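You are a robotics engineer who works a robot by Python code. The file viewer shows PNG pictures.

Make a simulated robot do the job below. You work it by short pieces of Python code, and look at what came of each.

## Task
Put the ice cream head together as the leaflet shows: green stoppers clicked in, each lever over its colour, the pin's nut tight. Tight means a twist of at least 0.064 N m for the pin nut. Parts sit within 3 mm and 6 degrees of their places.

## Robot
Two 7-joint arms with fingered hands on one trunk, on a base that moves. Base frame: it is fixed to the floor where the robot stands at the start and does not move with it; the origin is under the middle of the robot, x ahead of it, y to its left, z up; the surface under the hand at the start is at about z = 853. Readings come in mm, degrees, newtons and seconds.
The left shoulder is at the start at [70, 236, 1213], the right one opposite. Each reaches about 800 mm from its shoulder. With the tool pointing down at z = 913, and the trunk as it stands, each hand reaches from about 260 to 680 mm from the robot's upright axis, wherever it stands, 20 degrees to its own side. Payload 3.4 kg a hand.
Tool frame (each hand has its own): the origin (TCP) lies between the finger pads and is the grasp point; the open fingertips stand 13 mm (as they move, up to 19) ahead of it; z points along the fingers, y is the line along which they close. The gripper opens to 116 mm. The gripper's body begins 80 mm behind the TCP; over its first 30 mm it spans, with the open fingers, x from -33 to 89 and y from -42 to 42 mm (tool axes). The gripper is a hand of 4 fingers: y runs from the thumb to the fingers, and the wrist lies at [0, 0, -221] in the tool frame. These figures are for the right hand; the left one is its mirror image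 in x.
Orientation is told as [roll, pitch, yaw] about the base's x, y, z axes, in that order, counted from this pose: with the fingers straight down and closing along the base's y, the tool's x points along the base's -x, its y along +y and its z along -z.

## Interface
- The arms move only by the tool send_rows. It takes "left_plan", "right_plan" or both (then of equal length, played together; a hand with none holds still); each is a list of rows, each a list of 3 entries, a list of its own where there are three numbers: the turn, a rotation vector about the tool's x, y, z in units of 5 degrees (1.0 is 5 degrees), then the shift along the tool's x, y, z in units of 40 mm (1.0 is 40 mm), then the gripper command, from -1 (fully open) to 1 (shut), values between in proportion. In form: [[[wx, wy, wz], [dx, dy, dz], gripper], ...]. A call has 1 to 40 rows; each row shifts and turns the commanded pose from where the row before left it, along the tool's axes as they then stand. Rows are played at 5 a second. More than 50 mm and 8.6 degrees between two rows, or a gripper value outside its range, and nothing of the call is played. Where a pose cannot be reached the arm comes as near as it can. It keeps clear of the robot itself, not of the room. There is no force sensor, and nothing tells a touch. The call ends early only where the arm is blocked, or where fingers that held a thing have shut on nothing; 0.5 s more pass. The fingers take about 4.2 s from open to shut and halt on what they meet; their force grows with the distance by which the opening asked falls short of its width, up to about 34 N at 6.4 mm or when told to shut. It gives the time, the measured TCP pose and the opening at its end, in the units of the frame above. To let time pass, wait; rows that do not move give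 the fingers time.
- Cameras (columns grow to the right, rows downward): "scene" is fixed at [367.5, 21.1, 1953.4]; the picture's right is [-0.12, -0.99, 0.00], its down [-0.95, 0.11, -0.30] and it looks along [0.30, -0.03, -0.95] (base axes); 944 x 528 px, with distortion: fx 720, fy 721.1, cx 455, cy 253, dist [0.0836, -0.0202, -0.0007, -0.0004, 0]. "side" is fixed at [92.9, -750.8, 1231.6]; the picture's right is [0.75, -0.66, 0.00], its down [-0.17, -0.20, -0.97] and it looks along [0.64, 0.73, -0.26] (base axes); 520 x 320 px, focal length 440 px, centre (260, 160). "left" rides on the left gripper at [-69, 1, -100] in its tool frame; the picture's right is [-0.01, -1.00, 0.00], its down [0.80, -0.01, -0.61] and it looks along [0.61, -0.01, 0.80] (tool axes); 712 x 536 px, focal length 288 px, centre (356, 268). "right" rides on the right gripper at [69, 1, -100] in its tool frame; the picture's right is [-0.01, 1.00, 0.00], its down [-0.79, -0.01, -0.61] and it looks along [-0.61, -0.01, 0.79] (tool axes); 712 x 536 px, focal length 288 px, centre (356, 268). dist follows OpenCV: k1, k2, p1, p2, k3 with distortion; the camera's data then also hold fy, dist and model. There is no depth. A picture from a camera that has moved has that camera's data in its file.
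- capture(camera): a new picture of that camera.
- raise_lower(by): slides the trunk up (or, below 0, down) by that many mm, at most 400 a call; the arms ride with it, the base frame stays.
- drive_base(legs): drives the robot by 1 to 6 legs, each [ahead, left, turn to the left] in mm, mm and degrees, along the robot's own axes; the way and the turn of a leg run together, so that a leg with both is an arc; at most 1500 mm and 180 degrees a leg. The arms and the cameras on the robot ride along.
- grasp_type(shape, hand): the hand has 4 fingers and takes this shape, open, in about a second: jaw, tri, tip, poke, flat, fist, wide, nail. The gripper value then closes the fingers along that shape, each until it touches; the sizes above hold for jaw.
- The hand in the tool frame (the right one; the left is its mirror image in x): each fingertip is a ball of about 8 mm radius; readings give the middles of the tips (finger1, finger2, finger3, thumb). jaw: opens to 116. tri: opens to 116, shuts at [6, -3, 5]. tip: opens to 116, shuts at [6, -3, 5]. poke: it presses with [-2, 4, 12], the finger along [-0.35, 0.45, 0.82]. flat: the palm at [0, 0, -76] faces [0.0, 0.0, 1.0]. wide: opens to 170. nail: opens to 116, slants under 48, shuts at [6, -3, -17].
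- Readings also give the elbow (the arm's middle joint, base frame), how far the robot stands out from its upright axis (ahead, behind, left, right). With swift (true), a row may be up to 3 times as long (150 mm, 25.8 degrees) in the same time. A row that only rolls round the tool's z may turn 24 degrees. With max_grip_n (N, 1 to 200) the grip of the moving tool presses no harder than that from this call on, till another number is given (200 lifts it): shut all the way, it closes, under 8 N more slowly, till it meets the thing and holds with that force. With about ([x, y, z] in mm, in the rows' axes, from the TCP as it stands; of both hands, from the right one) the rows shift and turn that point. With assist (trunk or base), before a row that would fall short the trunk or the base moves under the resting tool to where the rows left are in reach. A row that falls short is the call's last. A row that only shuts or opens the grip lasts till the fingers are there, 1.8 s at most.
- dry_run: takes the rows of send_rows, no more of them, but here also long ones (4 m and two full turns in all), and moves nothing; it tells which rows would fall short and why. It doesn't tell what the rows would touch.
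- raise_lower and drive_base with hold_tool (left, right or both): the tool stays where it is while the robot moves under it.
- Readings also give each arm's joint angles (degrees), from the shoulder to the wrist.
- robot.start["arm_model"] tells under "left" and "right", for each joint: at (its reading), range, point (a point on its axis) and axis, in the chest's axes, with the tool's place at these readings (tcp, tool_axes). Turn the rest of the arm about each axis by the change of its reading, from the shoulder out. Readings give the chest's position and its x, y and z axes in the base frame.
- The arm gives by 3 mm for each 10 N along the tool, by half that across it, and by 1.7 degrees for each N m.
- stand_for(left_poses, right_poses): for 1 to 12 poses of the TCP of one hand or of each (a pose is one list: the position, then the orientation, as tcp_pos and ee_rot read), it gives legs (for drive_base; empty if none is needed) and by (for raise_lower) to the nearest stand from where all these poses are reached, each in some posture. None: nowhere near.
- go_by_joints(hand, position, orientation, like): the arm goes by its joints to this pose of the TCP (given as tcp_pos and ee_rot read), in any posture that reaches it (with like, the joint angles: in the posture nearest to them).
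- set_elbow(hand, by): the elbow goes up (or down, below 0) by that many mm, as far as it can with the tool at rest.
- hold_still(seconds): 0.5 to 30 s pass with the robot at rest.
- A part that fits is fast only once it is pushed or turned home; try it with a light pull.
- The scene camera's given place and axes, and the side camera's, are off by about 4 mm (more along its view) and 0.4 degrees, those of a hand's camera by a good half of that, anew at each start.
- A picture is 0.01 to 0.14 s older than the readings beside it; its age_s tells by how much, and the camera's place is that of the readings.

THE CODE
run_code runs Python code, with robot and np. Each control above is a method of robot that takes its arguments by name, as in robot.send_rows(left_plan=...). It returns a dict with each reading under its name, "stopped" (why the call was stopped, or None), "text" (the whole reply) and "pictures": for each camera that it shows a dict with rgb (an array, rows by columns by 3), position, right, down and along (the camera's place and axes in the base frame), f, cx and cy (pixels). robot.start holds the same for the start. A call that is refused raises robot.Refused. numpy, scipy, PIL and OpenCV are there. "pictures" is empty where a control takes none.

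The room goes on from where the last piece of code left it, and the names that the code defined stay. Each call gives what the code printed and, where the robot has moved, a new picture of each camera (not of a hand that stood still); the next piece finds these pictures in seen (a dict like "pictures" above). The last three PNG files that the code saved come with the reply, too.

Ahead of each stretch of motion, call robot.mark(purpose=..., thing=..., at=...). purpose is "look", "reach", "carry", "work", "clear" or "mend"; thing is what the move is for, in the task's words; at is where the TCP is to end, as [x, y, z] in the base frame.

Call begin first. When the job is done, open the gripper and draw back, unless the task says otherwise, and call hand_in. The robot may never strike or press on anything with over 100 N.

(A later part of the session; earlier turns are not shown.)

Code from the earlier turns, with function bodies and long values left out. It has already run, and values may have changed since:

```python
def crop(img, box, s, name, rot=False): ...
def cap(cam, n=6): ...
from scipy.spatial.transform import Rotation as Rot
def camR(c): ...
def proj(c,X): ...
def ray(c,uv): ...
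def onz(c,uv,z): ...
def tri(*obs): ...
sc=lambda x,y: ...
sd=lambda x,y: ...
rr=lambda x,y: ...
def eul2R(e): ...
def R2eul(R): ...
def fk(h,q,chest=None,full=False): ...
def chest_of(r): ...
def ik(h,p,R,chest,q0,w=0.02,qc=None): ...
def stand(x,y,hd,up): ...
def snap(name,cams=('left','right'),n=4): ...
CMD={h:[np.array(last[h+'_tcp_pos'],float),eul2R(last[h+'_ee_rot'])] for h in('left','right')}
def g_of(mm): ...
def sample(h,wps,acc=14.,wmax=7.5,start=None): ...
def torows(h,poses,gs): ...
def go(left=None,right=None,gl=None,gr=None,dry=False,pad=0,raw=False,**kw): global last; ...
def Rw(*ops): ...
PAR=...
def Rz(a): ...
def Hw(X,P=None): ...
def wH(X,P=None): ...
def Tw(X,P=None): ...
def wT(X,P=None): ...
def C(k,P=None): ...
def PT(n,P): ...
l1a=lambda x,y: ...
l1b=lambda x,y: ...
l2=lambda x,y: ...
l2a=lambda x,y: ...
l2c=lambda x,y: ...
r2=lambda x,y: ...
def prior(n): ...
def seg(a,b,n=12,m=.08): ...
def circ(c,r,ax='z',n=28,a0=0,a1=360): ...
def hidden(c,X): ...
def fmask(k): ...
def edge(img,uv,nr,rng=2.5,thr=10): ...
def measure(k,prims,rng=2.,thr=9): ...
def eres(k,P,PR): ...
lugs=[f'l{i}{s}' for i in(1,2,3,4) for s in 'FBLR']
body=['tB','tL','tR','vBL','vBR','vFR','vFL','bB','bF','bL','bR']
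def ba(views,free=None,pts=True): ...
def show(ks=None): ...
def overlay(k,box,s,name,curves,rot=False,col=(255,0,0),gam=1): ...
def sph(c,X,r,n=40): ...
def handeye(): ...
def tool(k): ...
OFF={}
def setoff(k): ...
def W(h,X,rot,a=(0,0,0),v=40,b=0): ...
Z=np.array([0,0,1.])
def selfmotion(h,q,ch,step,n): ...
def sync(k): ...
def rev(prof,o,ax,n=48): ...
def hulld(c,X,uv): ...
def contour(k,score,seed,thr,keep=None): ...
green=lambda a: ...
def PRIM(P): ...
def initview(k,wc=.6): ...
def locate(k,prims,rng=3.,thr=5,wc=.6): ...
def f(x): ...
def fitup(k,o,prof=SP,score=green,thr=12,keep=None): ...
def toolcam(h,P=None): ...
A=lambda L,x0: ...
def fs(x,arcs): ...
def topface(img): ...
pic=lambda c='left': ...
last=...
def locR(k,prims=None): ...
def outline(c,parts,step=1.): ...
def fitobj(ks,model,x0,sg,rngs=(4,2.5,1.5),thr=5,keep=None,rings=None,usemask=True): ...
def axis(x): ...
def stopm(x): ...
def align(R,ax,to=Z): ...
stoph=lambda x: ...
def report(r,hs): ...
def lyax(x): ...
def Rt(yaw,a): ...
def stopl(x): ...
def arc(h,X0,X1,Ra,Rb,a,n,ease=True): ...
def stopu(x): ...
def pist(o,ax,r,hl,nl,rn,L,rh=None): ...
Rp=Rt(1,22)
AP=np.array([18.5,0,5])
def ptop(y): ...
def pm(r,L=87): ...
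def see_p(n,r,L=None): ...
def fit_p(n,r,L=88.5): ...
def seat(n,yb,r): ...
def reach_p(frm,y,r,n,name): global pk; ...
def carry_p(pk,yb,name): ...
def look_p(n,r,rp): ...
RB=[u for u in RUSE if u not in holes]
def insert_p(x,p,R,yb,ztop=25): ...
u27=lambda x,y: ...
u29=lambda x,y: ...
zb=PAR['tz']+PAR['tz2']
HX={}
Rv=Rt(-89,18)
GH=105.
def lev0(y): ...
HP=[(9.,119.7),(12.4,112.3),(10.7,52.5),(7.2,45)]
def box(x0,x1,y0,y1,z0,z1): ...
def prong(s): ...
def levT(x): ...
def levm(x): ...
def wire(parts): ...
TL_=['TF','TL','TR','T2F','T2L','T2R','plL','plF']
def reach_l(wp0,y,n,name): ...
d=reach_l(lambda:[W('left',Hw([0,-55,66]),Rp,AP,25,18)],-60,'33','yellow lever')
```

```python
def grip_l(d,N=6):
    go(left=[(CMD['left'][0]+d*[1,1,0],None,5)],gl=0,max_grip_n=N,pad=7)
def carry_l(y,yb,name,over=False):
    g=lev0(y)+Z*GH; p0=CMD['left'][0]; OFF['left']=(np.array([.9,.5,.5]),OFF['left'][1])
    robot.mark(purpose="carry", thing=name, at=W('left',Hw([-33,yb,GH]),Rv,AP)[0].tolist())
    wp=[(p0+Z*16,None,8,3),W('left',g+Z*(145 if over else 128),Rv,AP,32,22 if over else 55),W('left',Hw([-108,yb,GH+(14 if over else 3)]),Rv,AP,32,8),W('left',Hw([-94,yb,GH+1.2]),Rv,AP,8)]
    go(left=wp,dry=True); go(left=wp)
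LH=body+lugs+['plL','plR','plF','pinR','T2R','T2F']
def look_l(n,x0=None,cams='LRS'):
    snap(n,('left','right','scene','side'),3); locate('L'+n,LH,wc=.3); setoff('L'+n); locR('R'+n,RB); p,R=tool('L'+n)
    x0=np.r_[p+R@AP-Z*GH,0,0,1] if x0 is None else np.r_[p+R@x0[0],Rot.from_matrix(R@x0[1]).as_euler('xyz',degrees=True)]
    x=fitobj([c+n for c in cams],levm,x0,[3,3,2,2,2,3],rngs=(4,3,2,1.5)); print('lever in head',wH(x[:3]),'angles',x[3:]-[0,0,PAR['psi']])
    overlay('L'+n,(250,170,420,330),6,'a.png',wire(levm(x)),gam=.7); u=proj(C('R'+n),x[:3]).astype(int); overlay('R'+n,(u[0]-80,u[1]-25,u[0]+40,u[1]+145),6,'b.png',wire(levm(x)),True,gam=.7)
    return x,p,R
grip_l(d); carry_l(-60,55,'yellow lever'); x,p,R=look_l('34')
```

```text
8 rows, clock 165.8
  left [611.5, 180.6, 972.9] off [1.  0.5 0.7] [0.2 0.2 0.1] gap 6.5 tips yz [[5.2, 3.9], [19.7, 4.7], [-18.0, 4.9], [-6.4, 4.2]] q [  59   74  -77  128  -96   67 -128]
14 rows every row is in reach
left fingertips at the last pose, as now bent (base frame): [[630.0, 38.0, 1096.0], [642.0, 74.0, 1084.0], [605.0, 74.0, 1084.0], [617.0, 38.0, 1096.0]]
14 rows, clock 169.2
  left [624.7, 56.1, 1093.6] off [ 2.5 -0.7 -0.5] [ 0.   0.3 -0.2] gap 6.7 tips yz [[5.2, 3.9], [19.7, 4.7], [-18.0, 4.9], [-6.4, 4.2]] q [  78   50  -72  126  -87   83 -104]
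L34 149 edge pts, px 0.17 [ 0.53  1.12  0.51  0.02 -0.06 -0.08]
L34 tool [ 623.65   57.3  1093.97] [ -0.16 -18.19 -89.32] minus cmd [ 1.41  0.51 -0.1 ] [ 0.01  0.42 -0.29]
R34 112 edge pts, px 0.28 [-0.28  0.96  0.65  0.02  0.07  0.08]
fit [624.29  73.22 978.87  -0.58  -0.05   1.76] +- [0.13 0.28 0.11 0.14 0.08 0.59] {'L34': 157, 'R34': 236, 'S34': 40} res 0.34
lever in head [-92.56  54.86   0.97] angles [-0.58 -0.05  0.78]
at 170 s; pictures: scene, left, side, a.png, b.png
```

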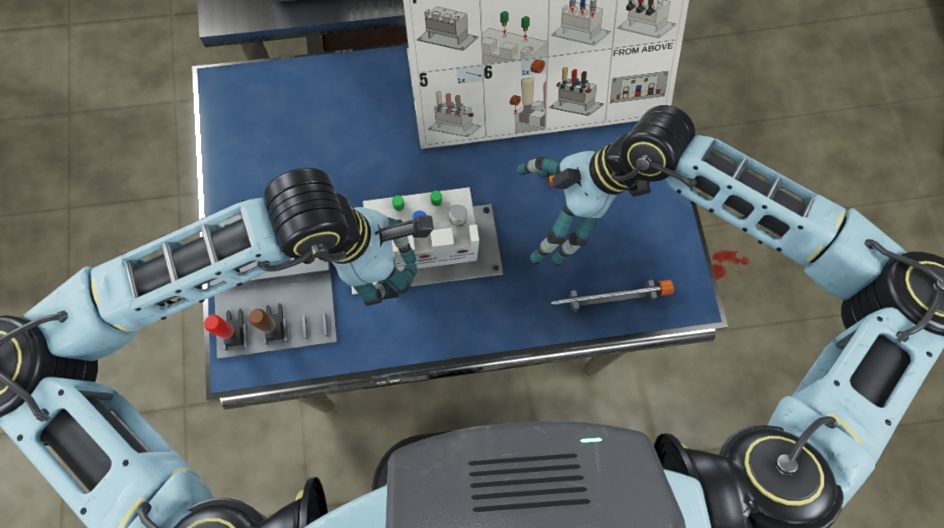

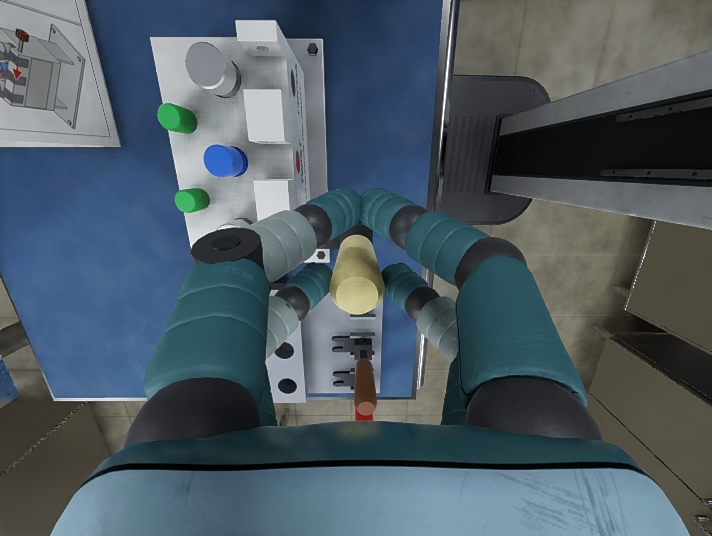

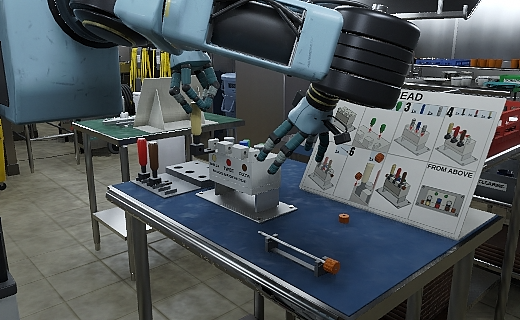

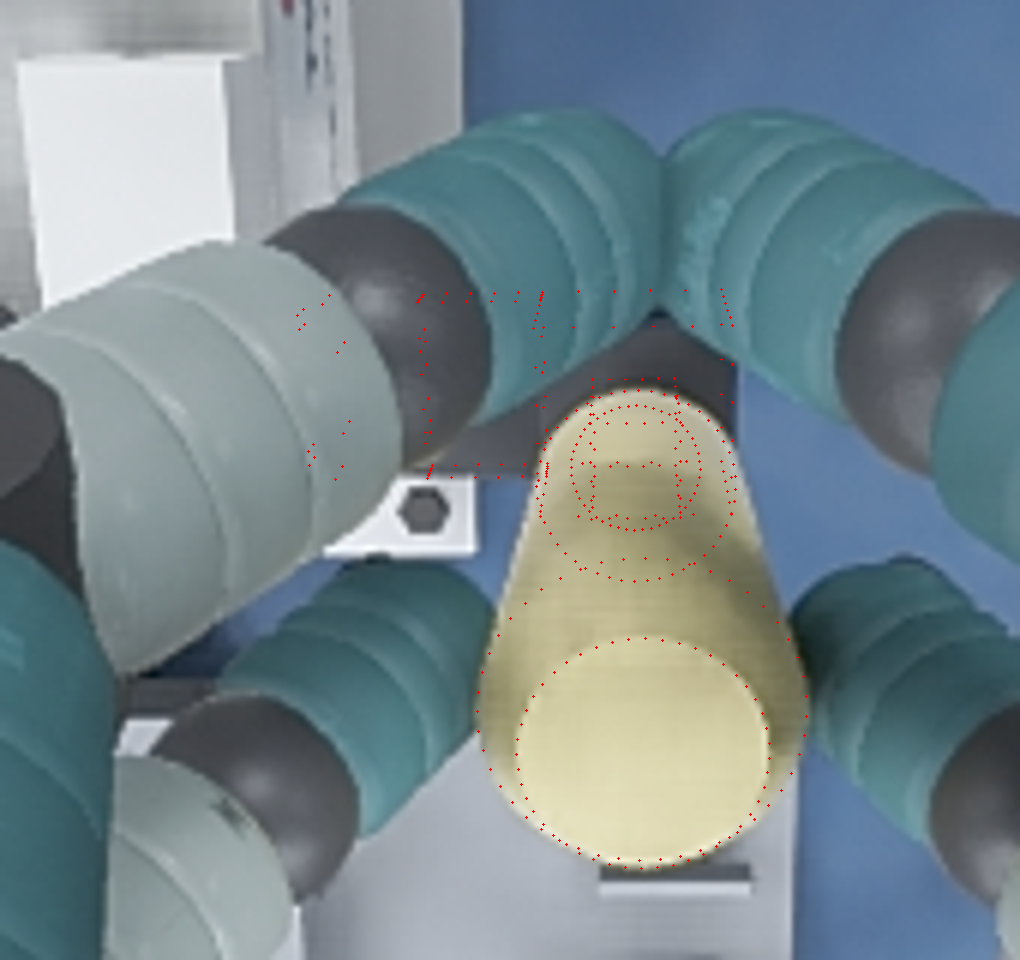

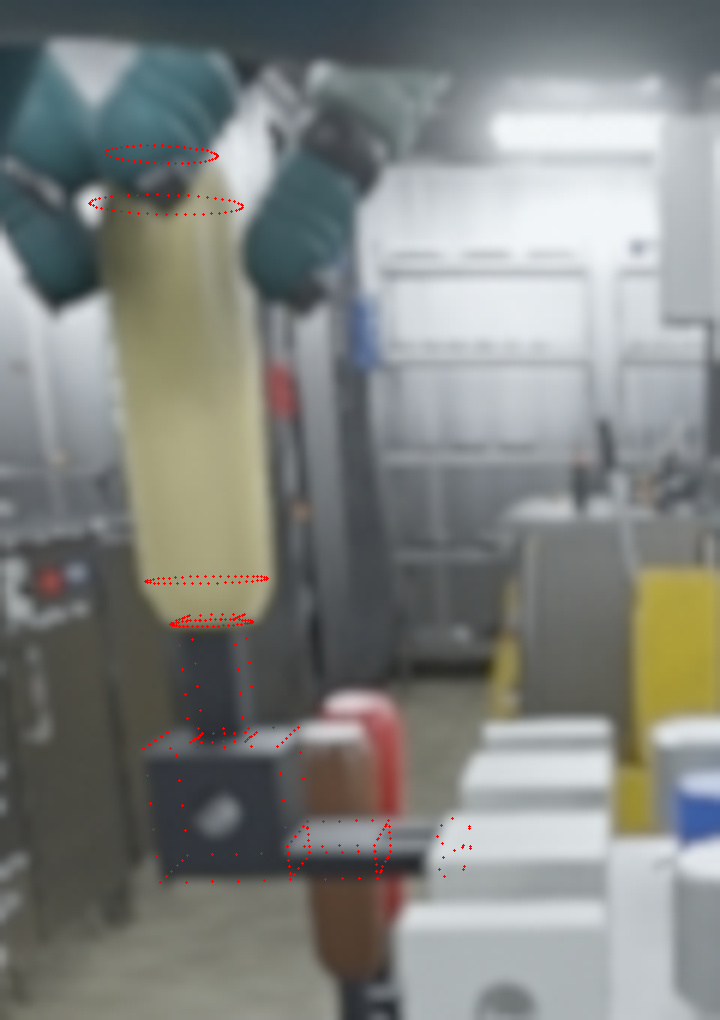

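```python
def inhand(x,p,R): return (R.T@(x[:3]-p), R.T@levT(x))
def Wl(ih,X,v,b=0): return W('left',Hw(X),Rz(PAR['psi'])@ih[1].T,ih[0],v,b)
x[5]=PAR['psi']+.35; ih=inhand(x,p,R)
go(left=[Wl(ih,[-90.5,55,.9],3),Wl(ih,[-80,55,.9],3.5),Wl(ih,[-36.5,55,.7],5)])
x,p,R=look_l('35',ih,'LR'); print(inhand(x,p,R)[0]-ih[0])
```

```text
13 rows, clock 174.9
  left [681.1, 57.2, 1094.9] off [2.8 0.5 1.3] [ 0.   0.3 -0. ] gap 6.7 tips yz [[5.2, 3.9], [19.7, 4.7], [-18.0, 4.9], [-6.4, 4.2]] q [  79   44  -73  113  -87   85 -112]
L35 111 edge pts, px 0.23 [ 0.37  0.62  0.04  0.04 -0.03 -0.02]
L35 tool [ 679.81   57.5  1094.22] [ -0.15 -17.73 -89.29] minus cmd [1.5  0.77 0.59] [-0.12  0.36  0.09]
R35 114 edge pts, px 0.29 [0.2  0.79 0.89 0.01 0.03 0.05]
fit [680.47  73.75 979.35  -0.4   -0.08   1.56] +- [0.15 0.36 0.17 0.18 0.1  0.69] {'L35': 160, 'R35': 197} res 0.37
lever in head [-36.39  54.42   1.45] angles [-0.4  -0.08  0.57]
[-0.6   0.01  0.1 ]
at 175 s; pictures: scene, left, side, a.png, b.png
```

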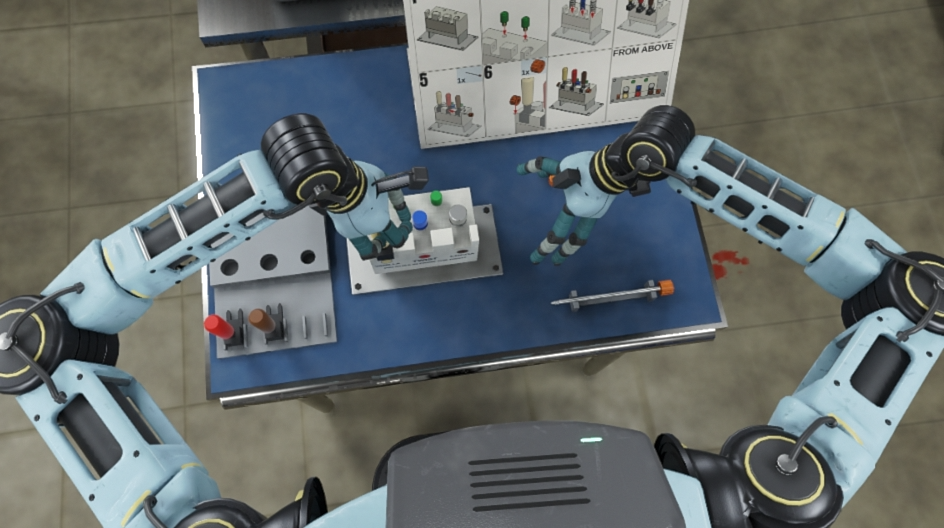

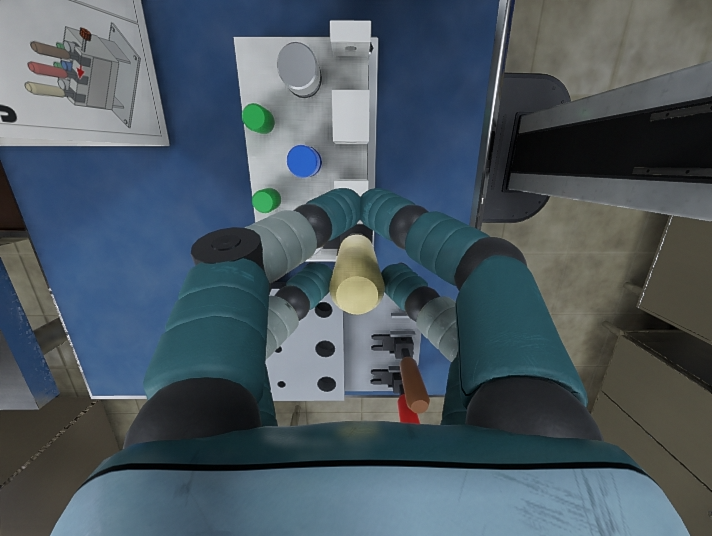

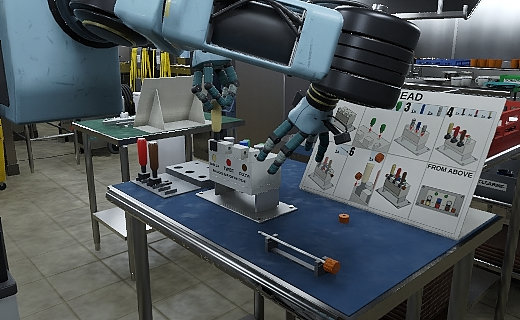

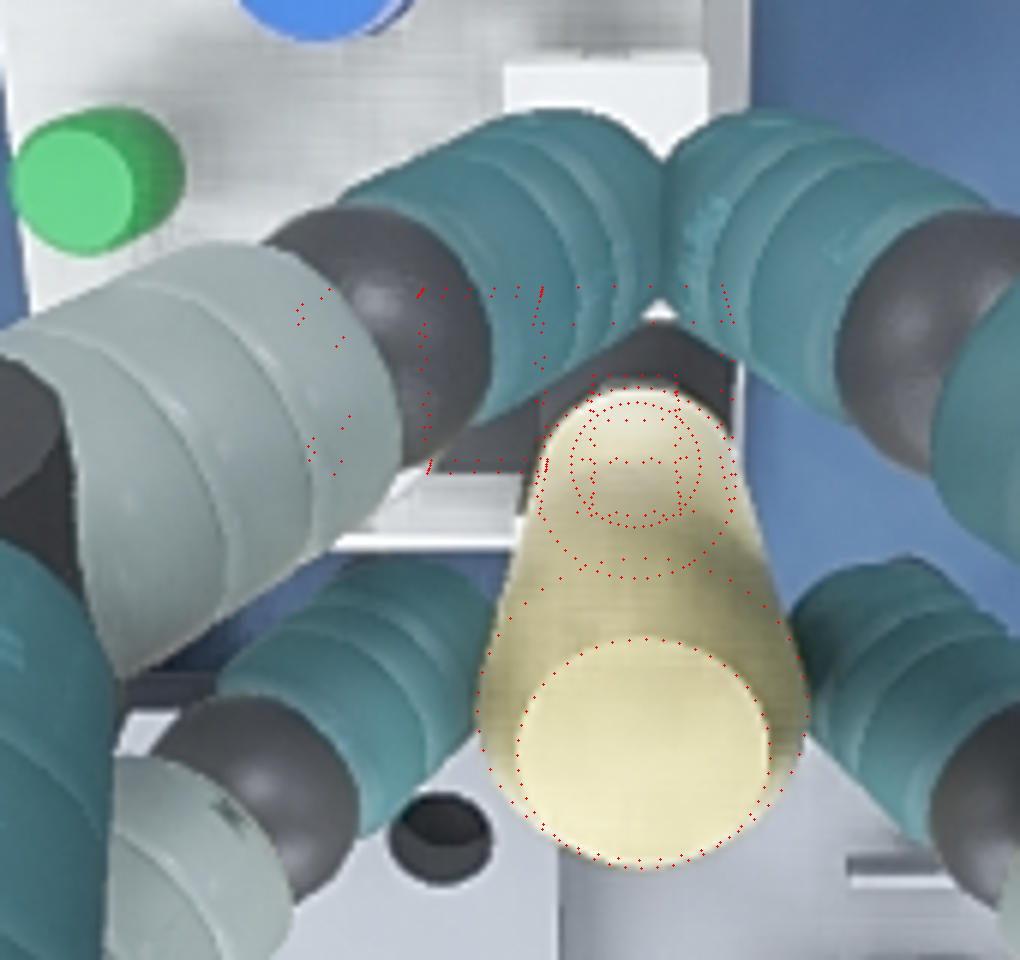

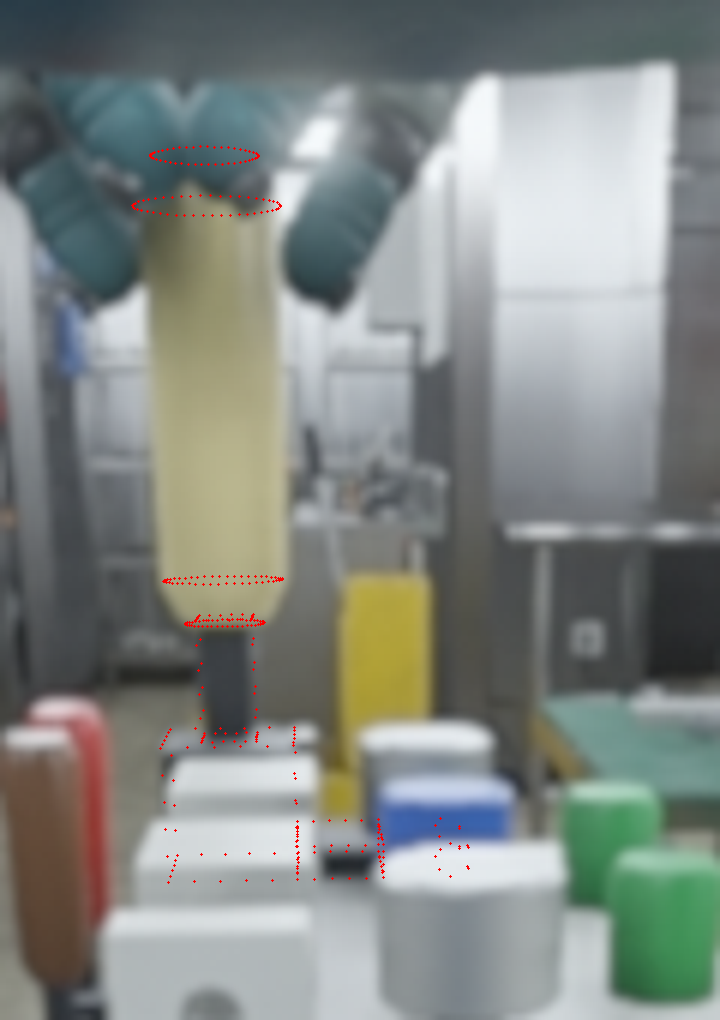

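```python
def finish_l(x,p,R,yb):
    ih=inhand(x,p,R); h=wH(x[:3]); ex=Rz(PAR['psi'])[:,0]; p0=CMD['left'][0]; dx=-32.9-h[0]
    go(left=[(p0+ex*dx-Z*max(h[2]-.6,0),None,2),(p0+ex*dx-Z*(h[2]+.3),None,2)])
    go(gl=36); return ih
def check_l(n,yb):
    snap(n,('left','right'),3); locate('L'+n,LH,wc=.3); setoff('L'+n); locR('R'+n,RB)
    x=fitobj(['L'+n,'R'+n],levm,np.r_[Hw([-33,yb,0]),0,0,1],[2,.5,.5,.5,.5,1],rngs=(2.5,1.5)); print('lever in head',wH(x[:3]),'angles',x[3:]-[0,0,PAR['psi']])
    overlay('L'+n,(280,170,400,290),8,'a.png',[],gam=.7); return x
ih=finish_l(x,p,R,55); x=check_l('36',55)
```

```text
3 rows, clock 178.4
  left [683.0, 57.0, 1092.8] off [1.2 0.2 0.9] [-0.2  0.2  0.1] gap 6.7 tips yz [[5.2, 3.9], [19.7, 4.7], [-18.0, 4.9], [-6.4, 4.2]] q [  78   44  -73  112  -88   85 -113]
1 rows, clock 179.4
  left [683.0, 56.5, 1092.7] off [ 1.2 -0.3  0.8] [-0.1  0.2  0.2] gap 36.8 tips yz [[26.1, 3.7], [25.5, 4.8], [-26.5, 5.3], [-25.3, 4.0]] q [  78   44  -73  112  -88   85 -113]
L36 141 edge pts, px 0.28 [ 0.2   1.3   0.46 -0.04 -0.09 -0.08]
L36 tool [ 683.47   56.79 1092.56] [ -0.14 -17.74 -89.27] minus cmd [ 1.67 -0.01  0.68] [-0.12  0.35  0.12]
R36 111 edge pts, px 0.28 [ 0.12  0.84  0.91 -0.    0.01  0.07]
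fit [683.73  74.16 978.07   0.1   -0.08   0.43] +- [0.12 0.22 0.12 0.12 0.07 0.52] {'L36': 220, 'R36': 260} res 0.37
lever in head [-33.12  54.77   0.17] angles [ 0.1  -0.08 -0.55]
at 179 s; pictures: scene, left, side, a.png
```

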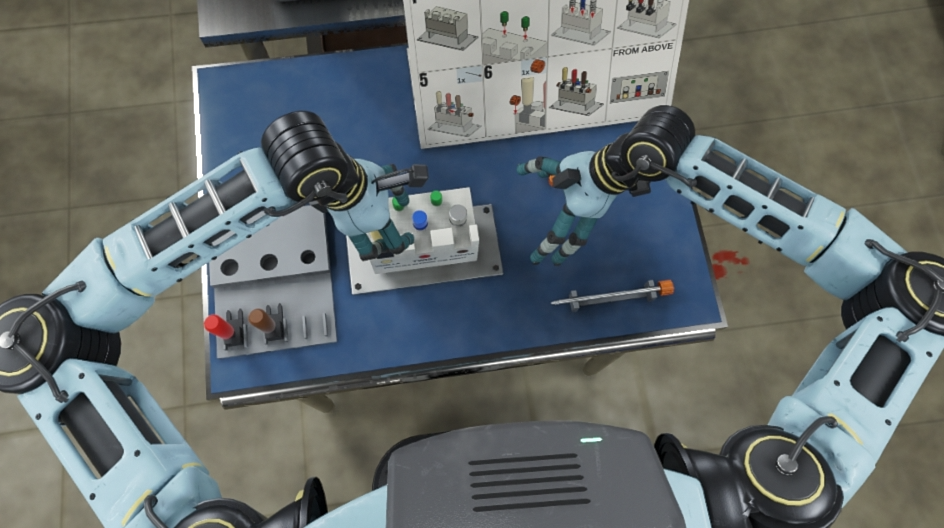

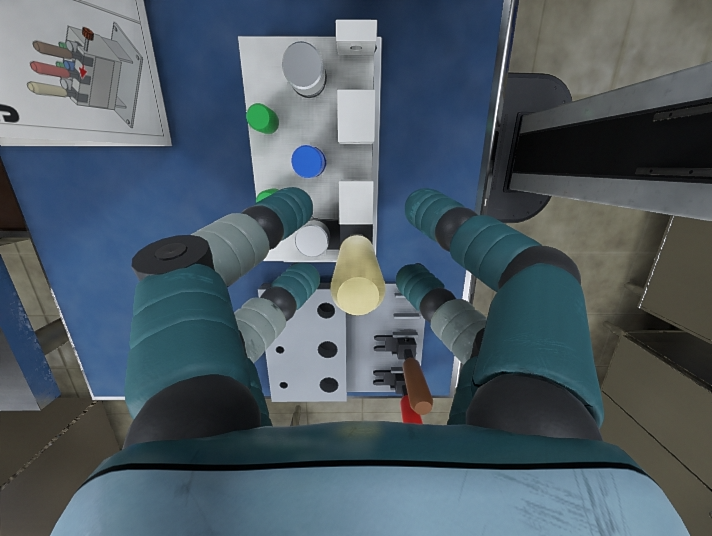

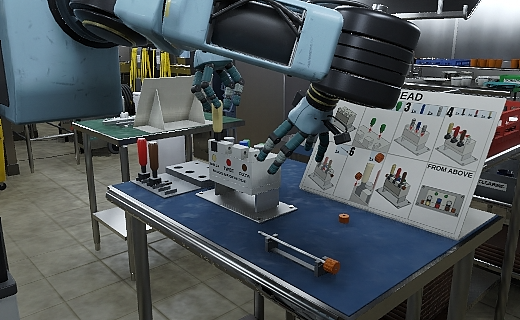

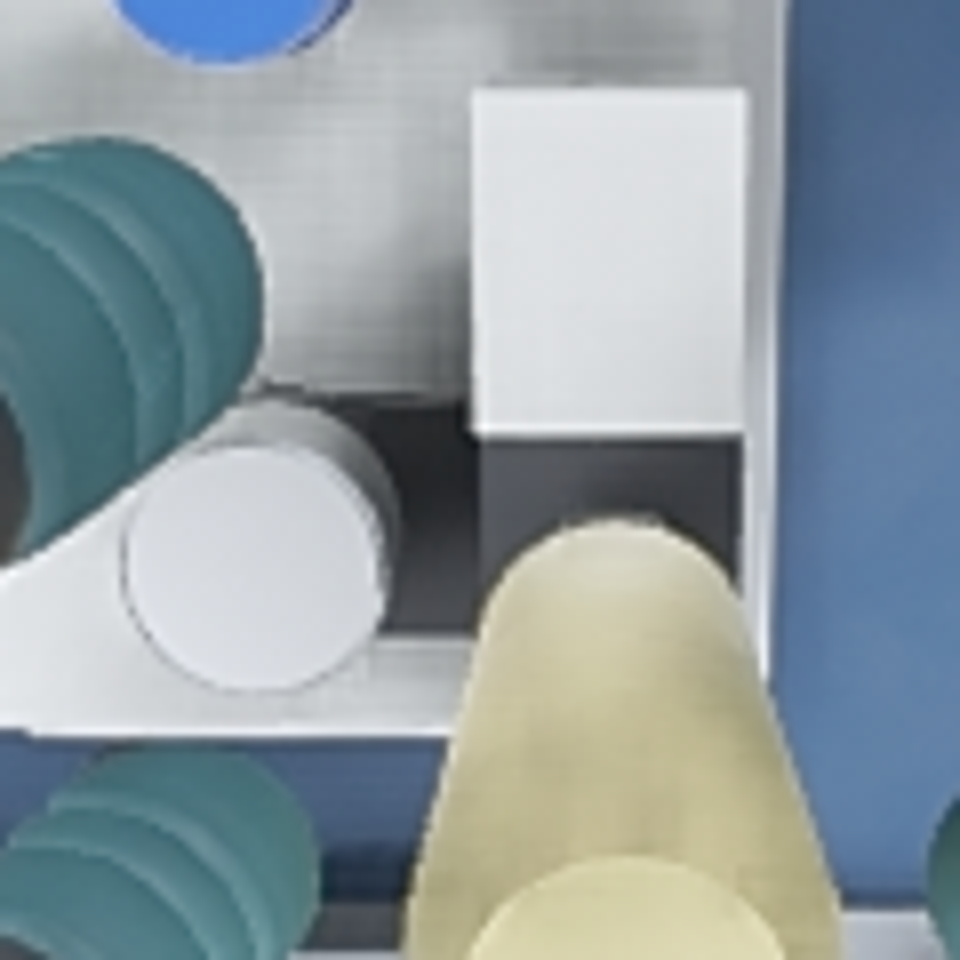

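```python
def reach_l(yb,y,n,name):
    g=lev0(y)+Z*GH; OFF['left']=(np.array([1.5,1.8,.2]),Rot.from_rotvec(np.radians([.2,.27,.08])).as_matrix())
    robot.mark(purpose="reach", thing=name, at=W('left',g,Rv,AP)[0].tolist())
    wp=[(CMD['left'][0]+Z*48,None,22,18),W('left',Hw([-45,max(yb+40,95),GH+48]),Rv,AP,40,20),W('left',g+Z*80,Rv,AP,40,40),W('left',g+Z*28,Rv,AP,36,8),W('left',g,Rv,AP,9)]
    go(left=wp,dry=True); go(left=wp,gl=36)
    snap(n,('left',),3); locate('L'+n,TL_,wc=.5); setoff('L'+n); p,R=tool('L'+n)
    x=fitobj(['L'+n],levm,np.r_[lev0(y),0,0,1],[2,2,.3,.1,.1,2]); d=R.T@(x[:3]+Z*GH-p)-AP; print('off in tool',d,wT(x[:3]))
    overlay('L'+n,(280,190,420,330),4,'a.png',wire(levm(x)),gam=.7); return R@d
d=reach_l(55,60,'37','red lever')
```

```text
16 rows every row is in reach
left fingertips at the last pose, as now bent (base frame): [[636.0, 282.0, 976.0], [635.0, 318.0, 963.0], [583.0, 317.0, 963.0], [584.0, 281.0, 975.0]]
16 rows, clock 183.1
  left [609.5, 300.3, 974.5] off [1.1 0.1 1.9] [-0.2  0.3 -0.1] gap 36.6 tips yz [[26.1, 3.7], [25.5, 4.8], [-26.5, 5.3], [-25.3, 4.0]] q [  56   91  -74  120  -82   65 -156]
L37 52 edge pts, px 0.13 [-0.24  0.59  1.17  0.11 -0.02 -0.01]
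L37 tool [610.23 301.06 973.55] [ -0.06 -18.37 -89.2 ] minus cmd [1.81 0.82 0.99] [-0.17  0.32 -0.14]
fit [609.46 318.01 857.23   0.04  -0.02   0.95] +- [0.09 0.1  0.21 0.06 0.05 0.19] {'L37': 314} res 0.11
off in tool [ 1.17 -0.53  0.4 ] [-108.08   59.92  -18.99]
at 183 s; pictures: scene, left, side, a.png
```

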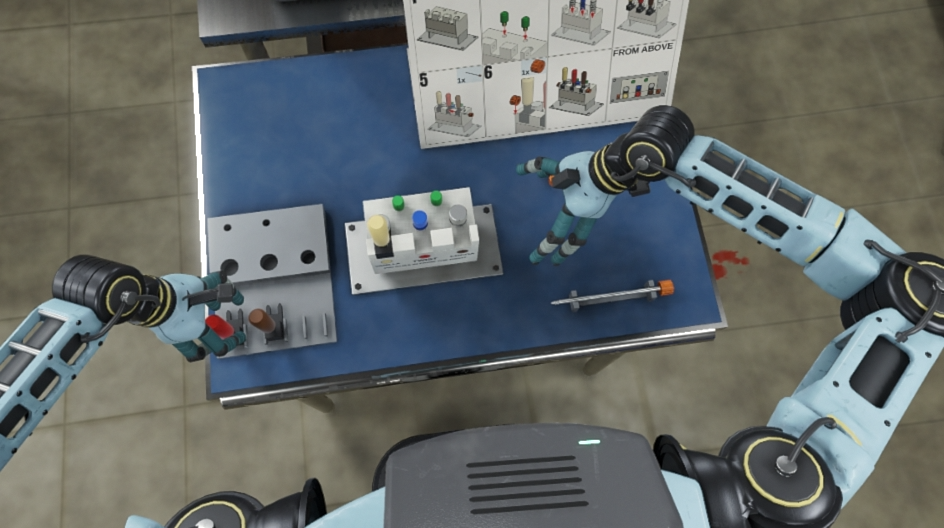

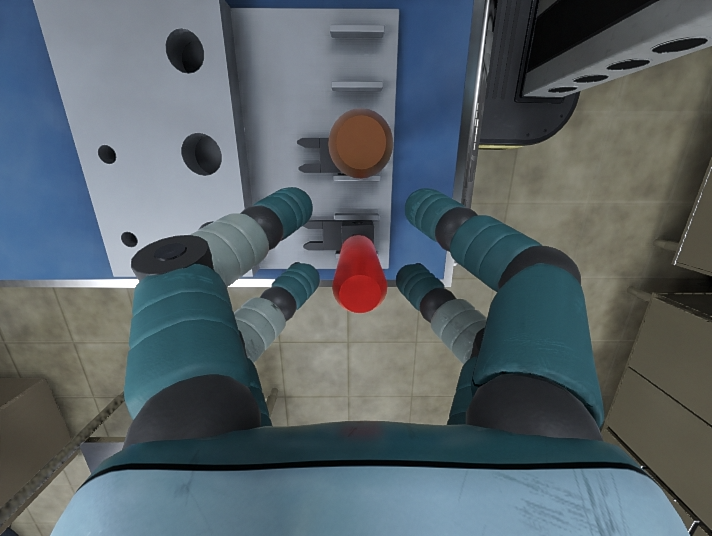

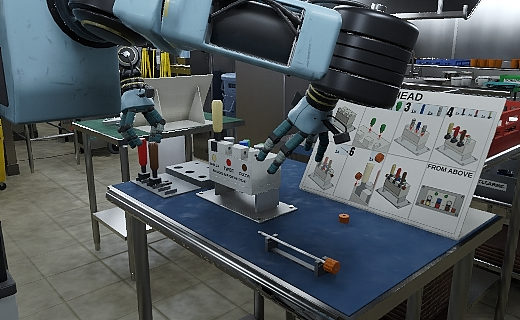

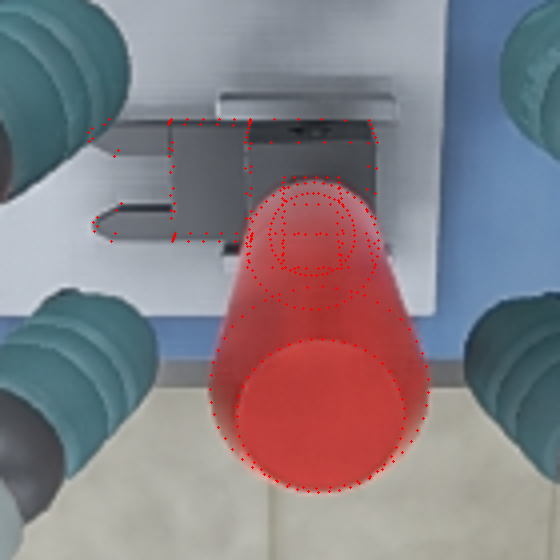

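```python
grip_l(d*.7); carry_l(60,0,'red lever',True); x,p,R=look_l('38')
```

```text
8 rows, clock 189.6
  left [608.7, 301.7, 973.5] off [0.7 0.8 0.9] [-0.1  0.3 -0.1] gap 8.4 tips yz [[6.8, 2.7], [18.3, 3.9], [-19.3, 4.7], [-6.3, 4.1]] q [  55   92  -74  120  -82   65 -156]
20 rows every row is in reach
left fingertips at the last pose, as now bent (base frame): [[632.0, -17.0, 1097.0], [642.0, 20.0, 1085.0], [606.0, 18.0, 1084.0], [619.0, -17.0, 1096.0]]
20 rows, clock 194.9
  left [624.5, 2.7, 1094.6] off [1.3 0.9 0.5] [-0.1  0.1  0.1] gap 8.4 tips yz [[6.8, 2.7], [18.3, 3.9], [-19.3, 4.7], [-6.3, 4.1]] q [ 78  38 -74 121 -92  84 -97]
L38 141 edge pts, px 0.28 [ 1.06  0.7  -0.41 -0.02 -0.03 -0.02]
L38 tool [ 624.91    2.76 1094.23] [  0.12 -17.96 -88.81] minus cmd [1.73 0.96 0.16] [-0.13  0.21  0.09]
R38 112 edge pts, px 0.28 [ 0.56  0.71  0.95 -0.04  0.02  0.07]
fit [627.76  19.46 979.18   0.11  -1.89   1.74] +- [0.12 0.22 0.1  0.12 0.07 0.42] {'L38': 173, 'R38': 301, 'S38': 21} res 0.29
lever in head [-90.02   1.05   1.28] angles [ 0.11 -1.89  0.75]
at 195 s; pictures: scene, left, side, a.png, b.png
```

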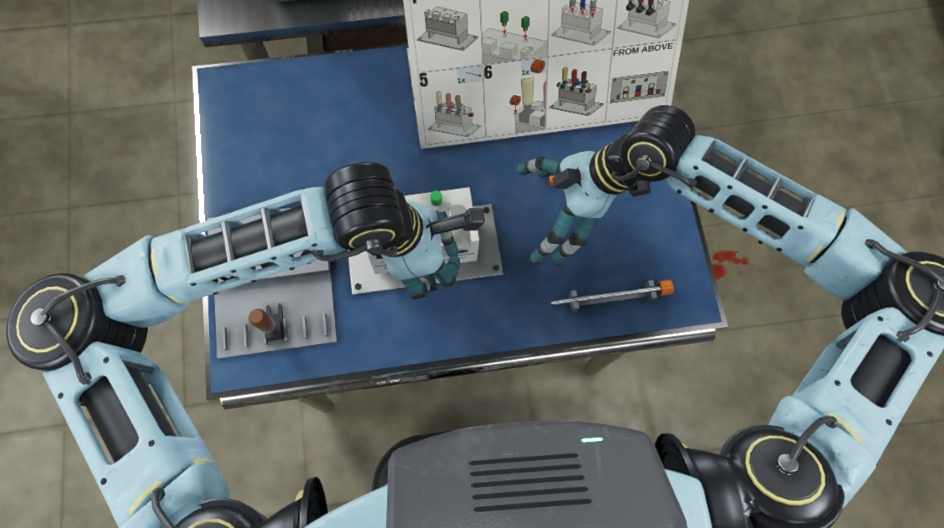

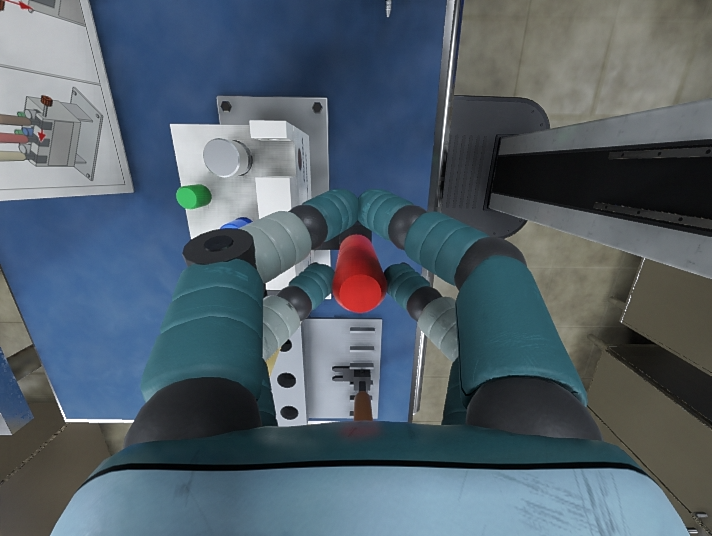

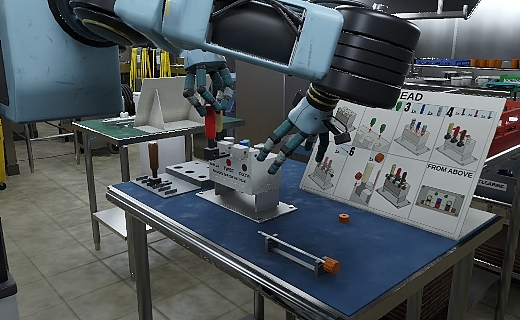

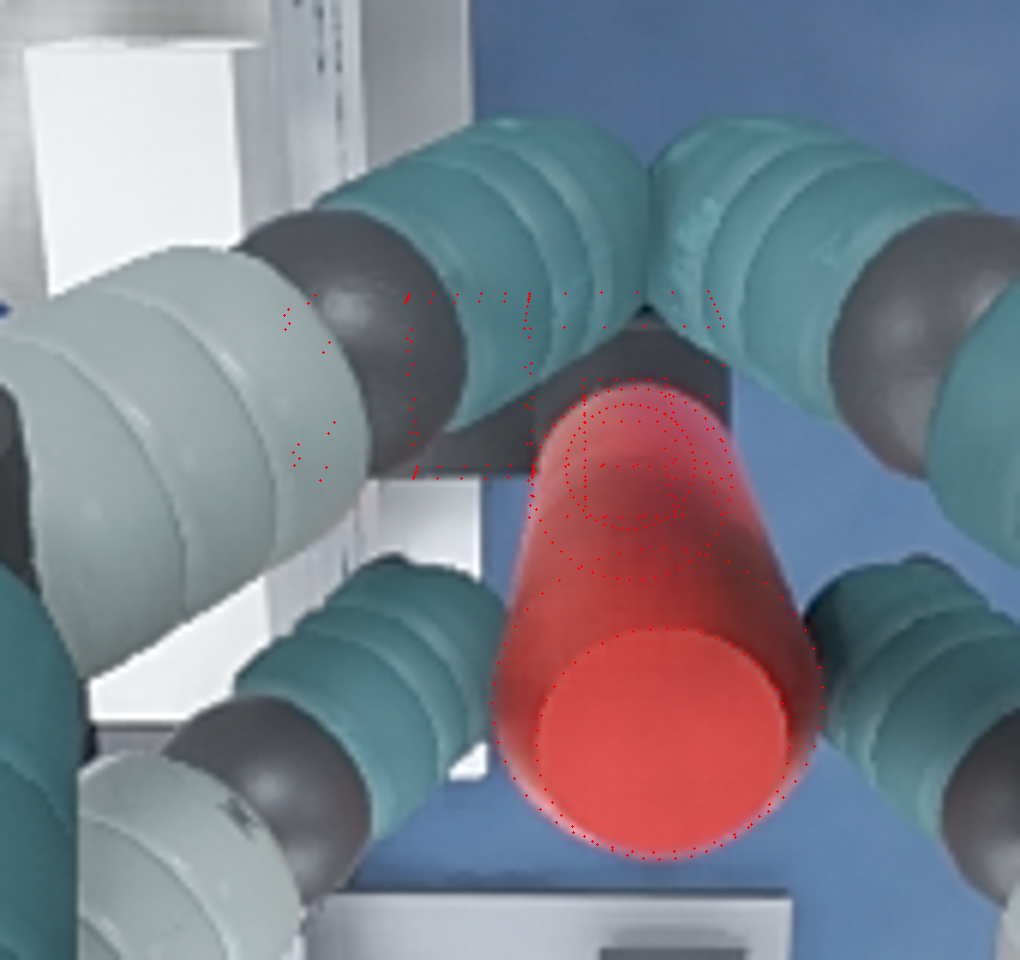

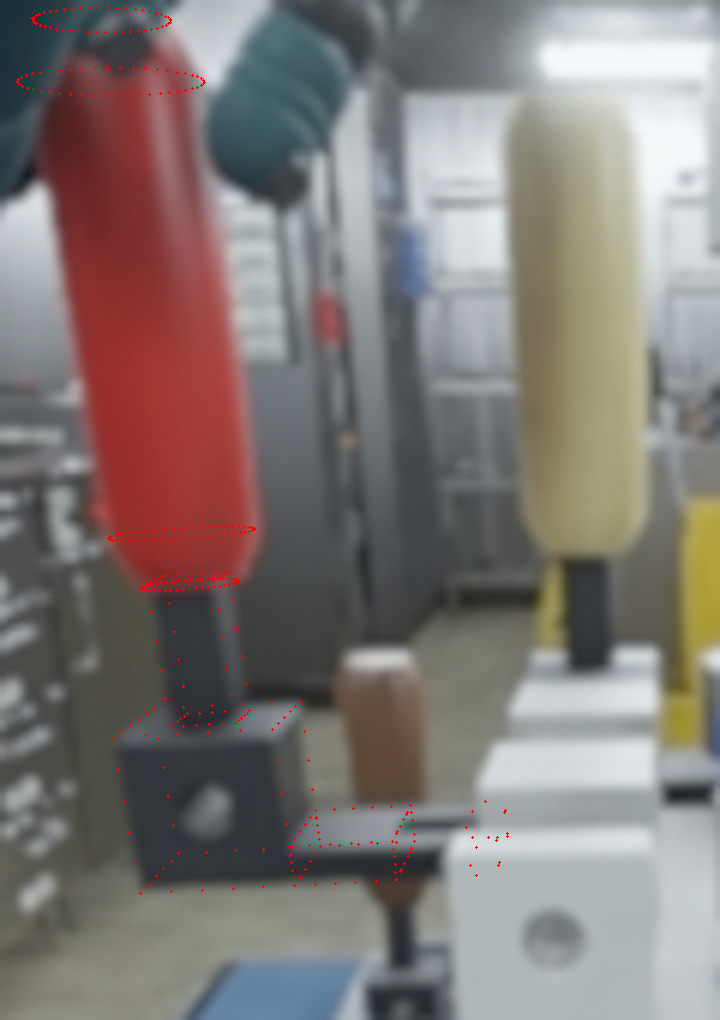

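```python
x[5]=PAR['psi']+.45; x[1]-=.15; ih=inhand(x,p,R)
go(left=[Wl(ih,[-89,0,.8],4),Wl(ih,[-80,0,.8],3.5),Wl(ih,[-36.5,0,.4],5)])
x,p,R=look_l('39',ih,'LR'); print(inhand(x,p,R)[0]-ih[0])
if abs(wH(x[:3])[0]+36.5)<1.2 and abs(x[4])<1:
    finish_l(x,p,R,0); x=check_l('40',0)
```

```text
14 rows, clock 200.6
  left [681.7, 4.1, 1094.2] off [1.3 2.  0.9] [ 0.2  0.1 -0.1] gap 8.4 tips yz [[6.8, 2.7], [18.3, 3.9], [-19.3, 4.7], [-6.3, 4.1]] q [  79   33  -74  106  -89   86 -108]
L39 108 edge pts, px 0.25 [ 0.31  0.91  0.9   0.04 -0.01 -0.11]
L39 tool [ 681.47    3.42 1093.91] [ -1.72 -17.69 -88.91] minus cmd [1.1  1.3  0.64] [ 0.25  0.08 -0.13]
R39 106 edge pts, px 0.28 [ 0.41  0.7   0.84 -0.05  0.01  0.07]
fit [680.45  17.56 978.69  -1.13   0.26   5.61] +- [0.14 0.36 0.11 0.18 0.1  0.67] {'L39': 174, 'R39': 267} res 0.42
lever in head [-37.37  -1.76   0.79] angles [-1.13  0.26  4.63]
[-2.66 -0.55  1.07]
3 rows, clock 203.6
  left [686.0, 2.8, 1092.6] off [1.2 0.6 0.4] [ 0.3 -0.  -0.1] gap 8.4 tips yz [[6.8, 2.7], [18.3, 3.9], [-19.3, 4.7], [-6.3, 4.1]] q [  79   33  -74  105  -89   86 -108]
1 rows, clock 204.5
  left [686.0, 2.8, 1092.2] off [1.2 0.6 0. ] [ 0.3 -0.  -0.1] gap 36.4 tips yz [[25.7, 4.7], [24.8, 3.8], [-26.1, 4.6], [-26.1, 5.2]] q [  79   33  -74  105  -89   86 -108]
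L40 121 edge pts, px 0.23 [-0.06 -0.07  0.74 -0.09 -0.05  0.02]
L40 tool [ 686.11    3.22 1092.51] [ -1.7  -17.7  -88.93] minus cmd [1.26 1.03 0.33] [ 0.24  0.06 -0.14]
R40 110 edge pts, px 0.3 [ 0.45  0.63  0.72 -0.06  0.02  0.06]
fit [685.03  19.82 977.9   -0.05   0.21   1.85] +- [0.11 0.2  0.14 0.11 0.07 0.45] {'L40': 238, 'R40': 282} res 0.39
lever in head [-32.75   0.42   0.  ] angles [-0.05  0.21  0.86]
at 205 s; pictures: scene, left, side, b.png, a.png
```

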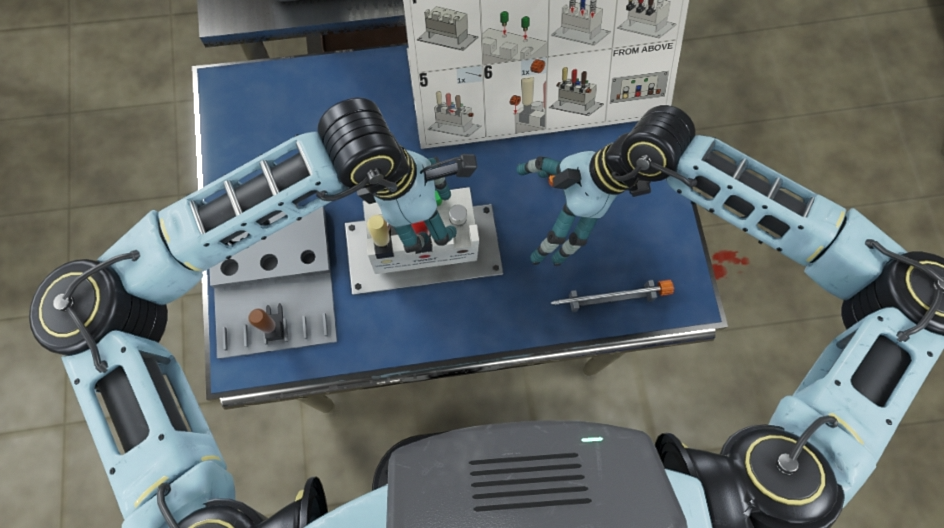

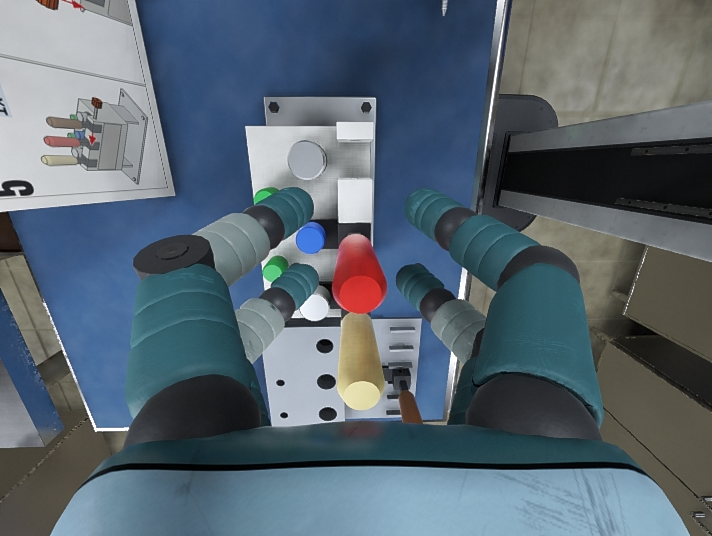

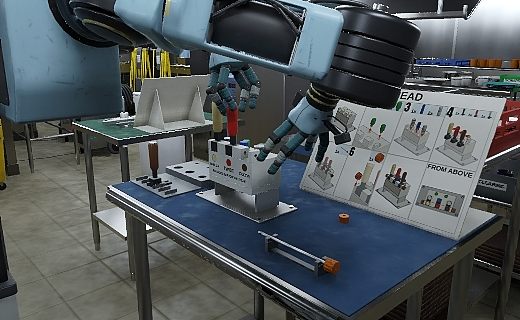

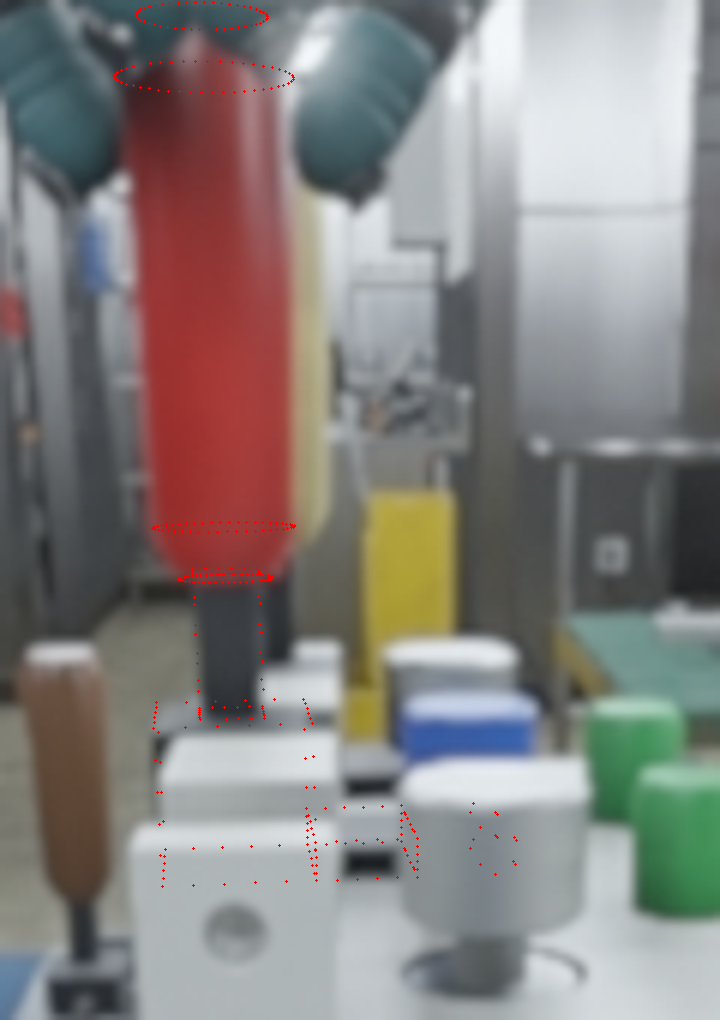

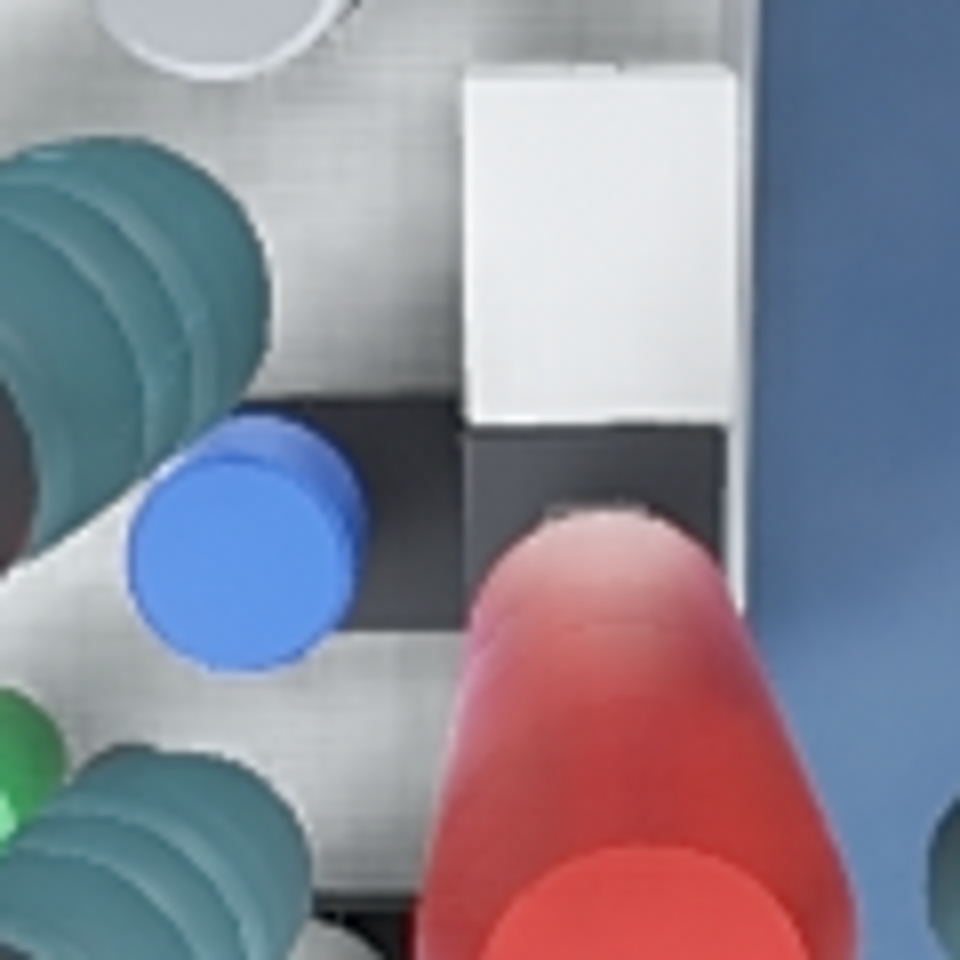

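```python
d=reach_l(0,0,'41','brown lever')
if np.linalg.norm(d)<2.5:
    grip_l(d*.8); carry_l(0,-55,'brown lever'); x,p,R=look_l('42')
```

```text
16 rows every row is in reach
left fingertips at the last pose, as now bent (base frame): [[637.0, 222.0, 974.0], [636.0, 258.0, 964.0], [584.0, 257.0, 963.0], [585.0, 221.0, 974.0]]
16 rows, clock 208.7
  left [610.7, 242.1, 973.2] off [1.2 1.8 0.6] [ 0.1  0.1 -0.1] gap 36.7 tips yz [[25.7, 4.7], [24.8, 3.8], [-26.1, 4.6], [-26.1, 5.2]] q [  54   84  -72  125  -89   65 -142]
L41 80 edge pts, px 0.23 [-1.1   0.47  0.17  0.11  0.01  0.03]
L41 tool [610.92 242.33 973.33] [  0.19 -18.09 -89.16] minus cmd [1.43 2.08 0.76] [ 0.11  0.08 -0.02]
fit [610.54 258.14 857.3    0.04  -0.03   0.97] +- [0.1  0.1  0.21 0.06 0.06 0.19] {'L41': 311} res 0.11
off in tool [-0.05 -0.16  0.57] [-108.06    0.04  -18.92]
8 rows, clock 212.3
  left [610.9, 240.7, 973.3] off [1.5 0.6 0.7] [ 0.1  0.1 -0.1] gap 4.5 tips yz [[7.2, 5.5], [19.1, 3.9], [-19.4, 4.3], [-6.0, 4.9]] q [  54   84  -72  125  -89   65 -142]
19 rows every row is in reach
left fingertips at the last pose, as now bent (base frame): [[633.0, -72.0, 1095.0], [645.0, -35.0, 1085.0], [607.0, -36.0, 1085.0], [620.0, -72.0, 1095.0]]
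19 rows, clock 217.3
  left [625.8, -52.0, 1093.0] off [ 1.7  1.2 -1.1] [ 0.2  0.2 -0.1] gap 6.8 tips yz [[7.2, 4.3], [18.8, 4.8], [-19.4, 4.3], [-6.2, 4.1]] q [ 78  26 -75 114 -95  85 -93]
L42 150 edge pts, px 0.16 [ 0.33  0.53 -0.27  0.    0.02  0.  ]
L42 tool [ 625.53  -52.26 1093.88] [ -0.18 -17.92 -89.  ] minus cmd [ 1.4   0.93 -0.2 ] [ 0.2   0.26 -0.08]
R42 108 edge pts, px 0.22 [ 0.53  0.74  0.77 -0.06  0.03  0.06]
fit [623.7  -34.52 979.4    0.66   1.2   -0.39] +- [0.1  0.22 0.09 0.1  0.07 0.39] {'L42': 158, 'R42': 280, 'S42': 20} res 0.32
lever in head [-95.01 -52.86   1.5 ] angles [ 0.66  1.2  -1.37]
at 218 s; pictures: scene, left, side, a.png, b.png
```

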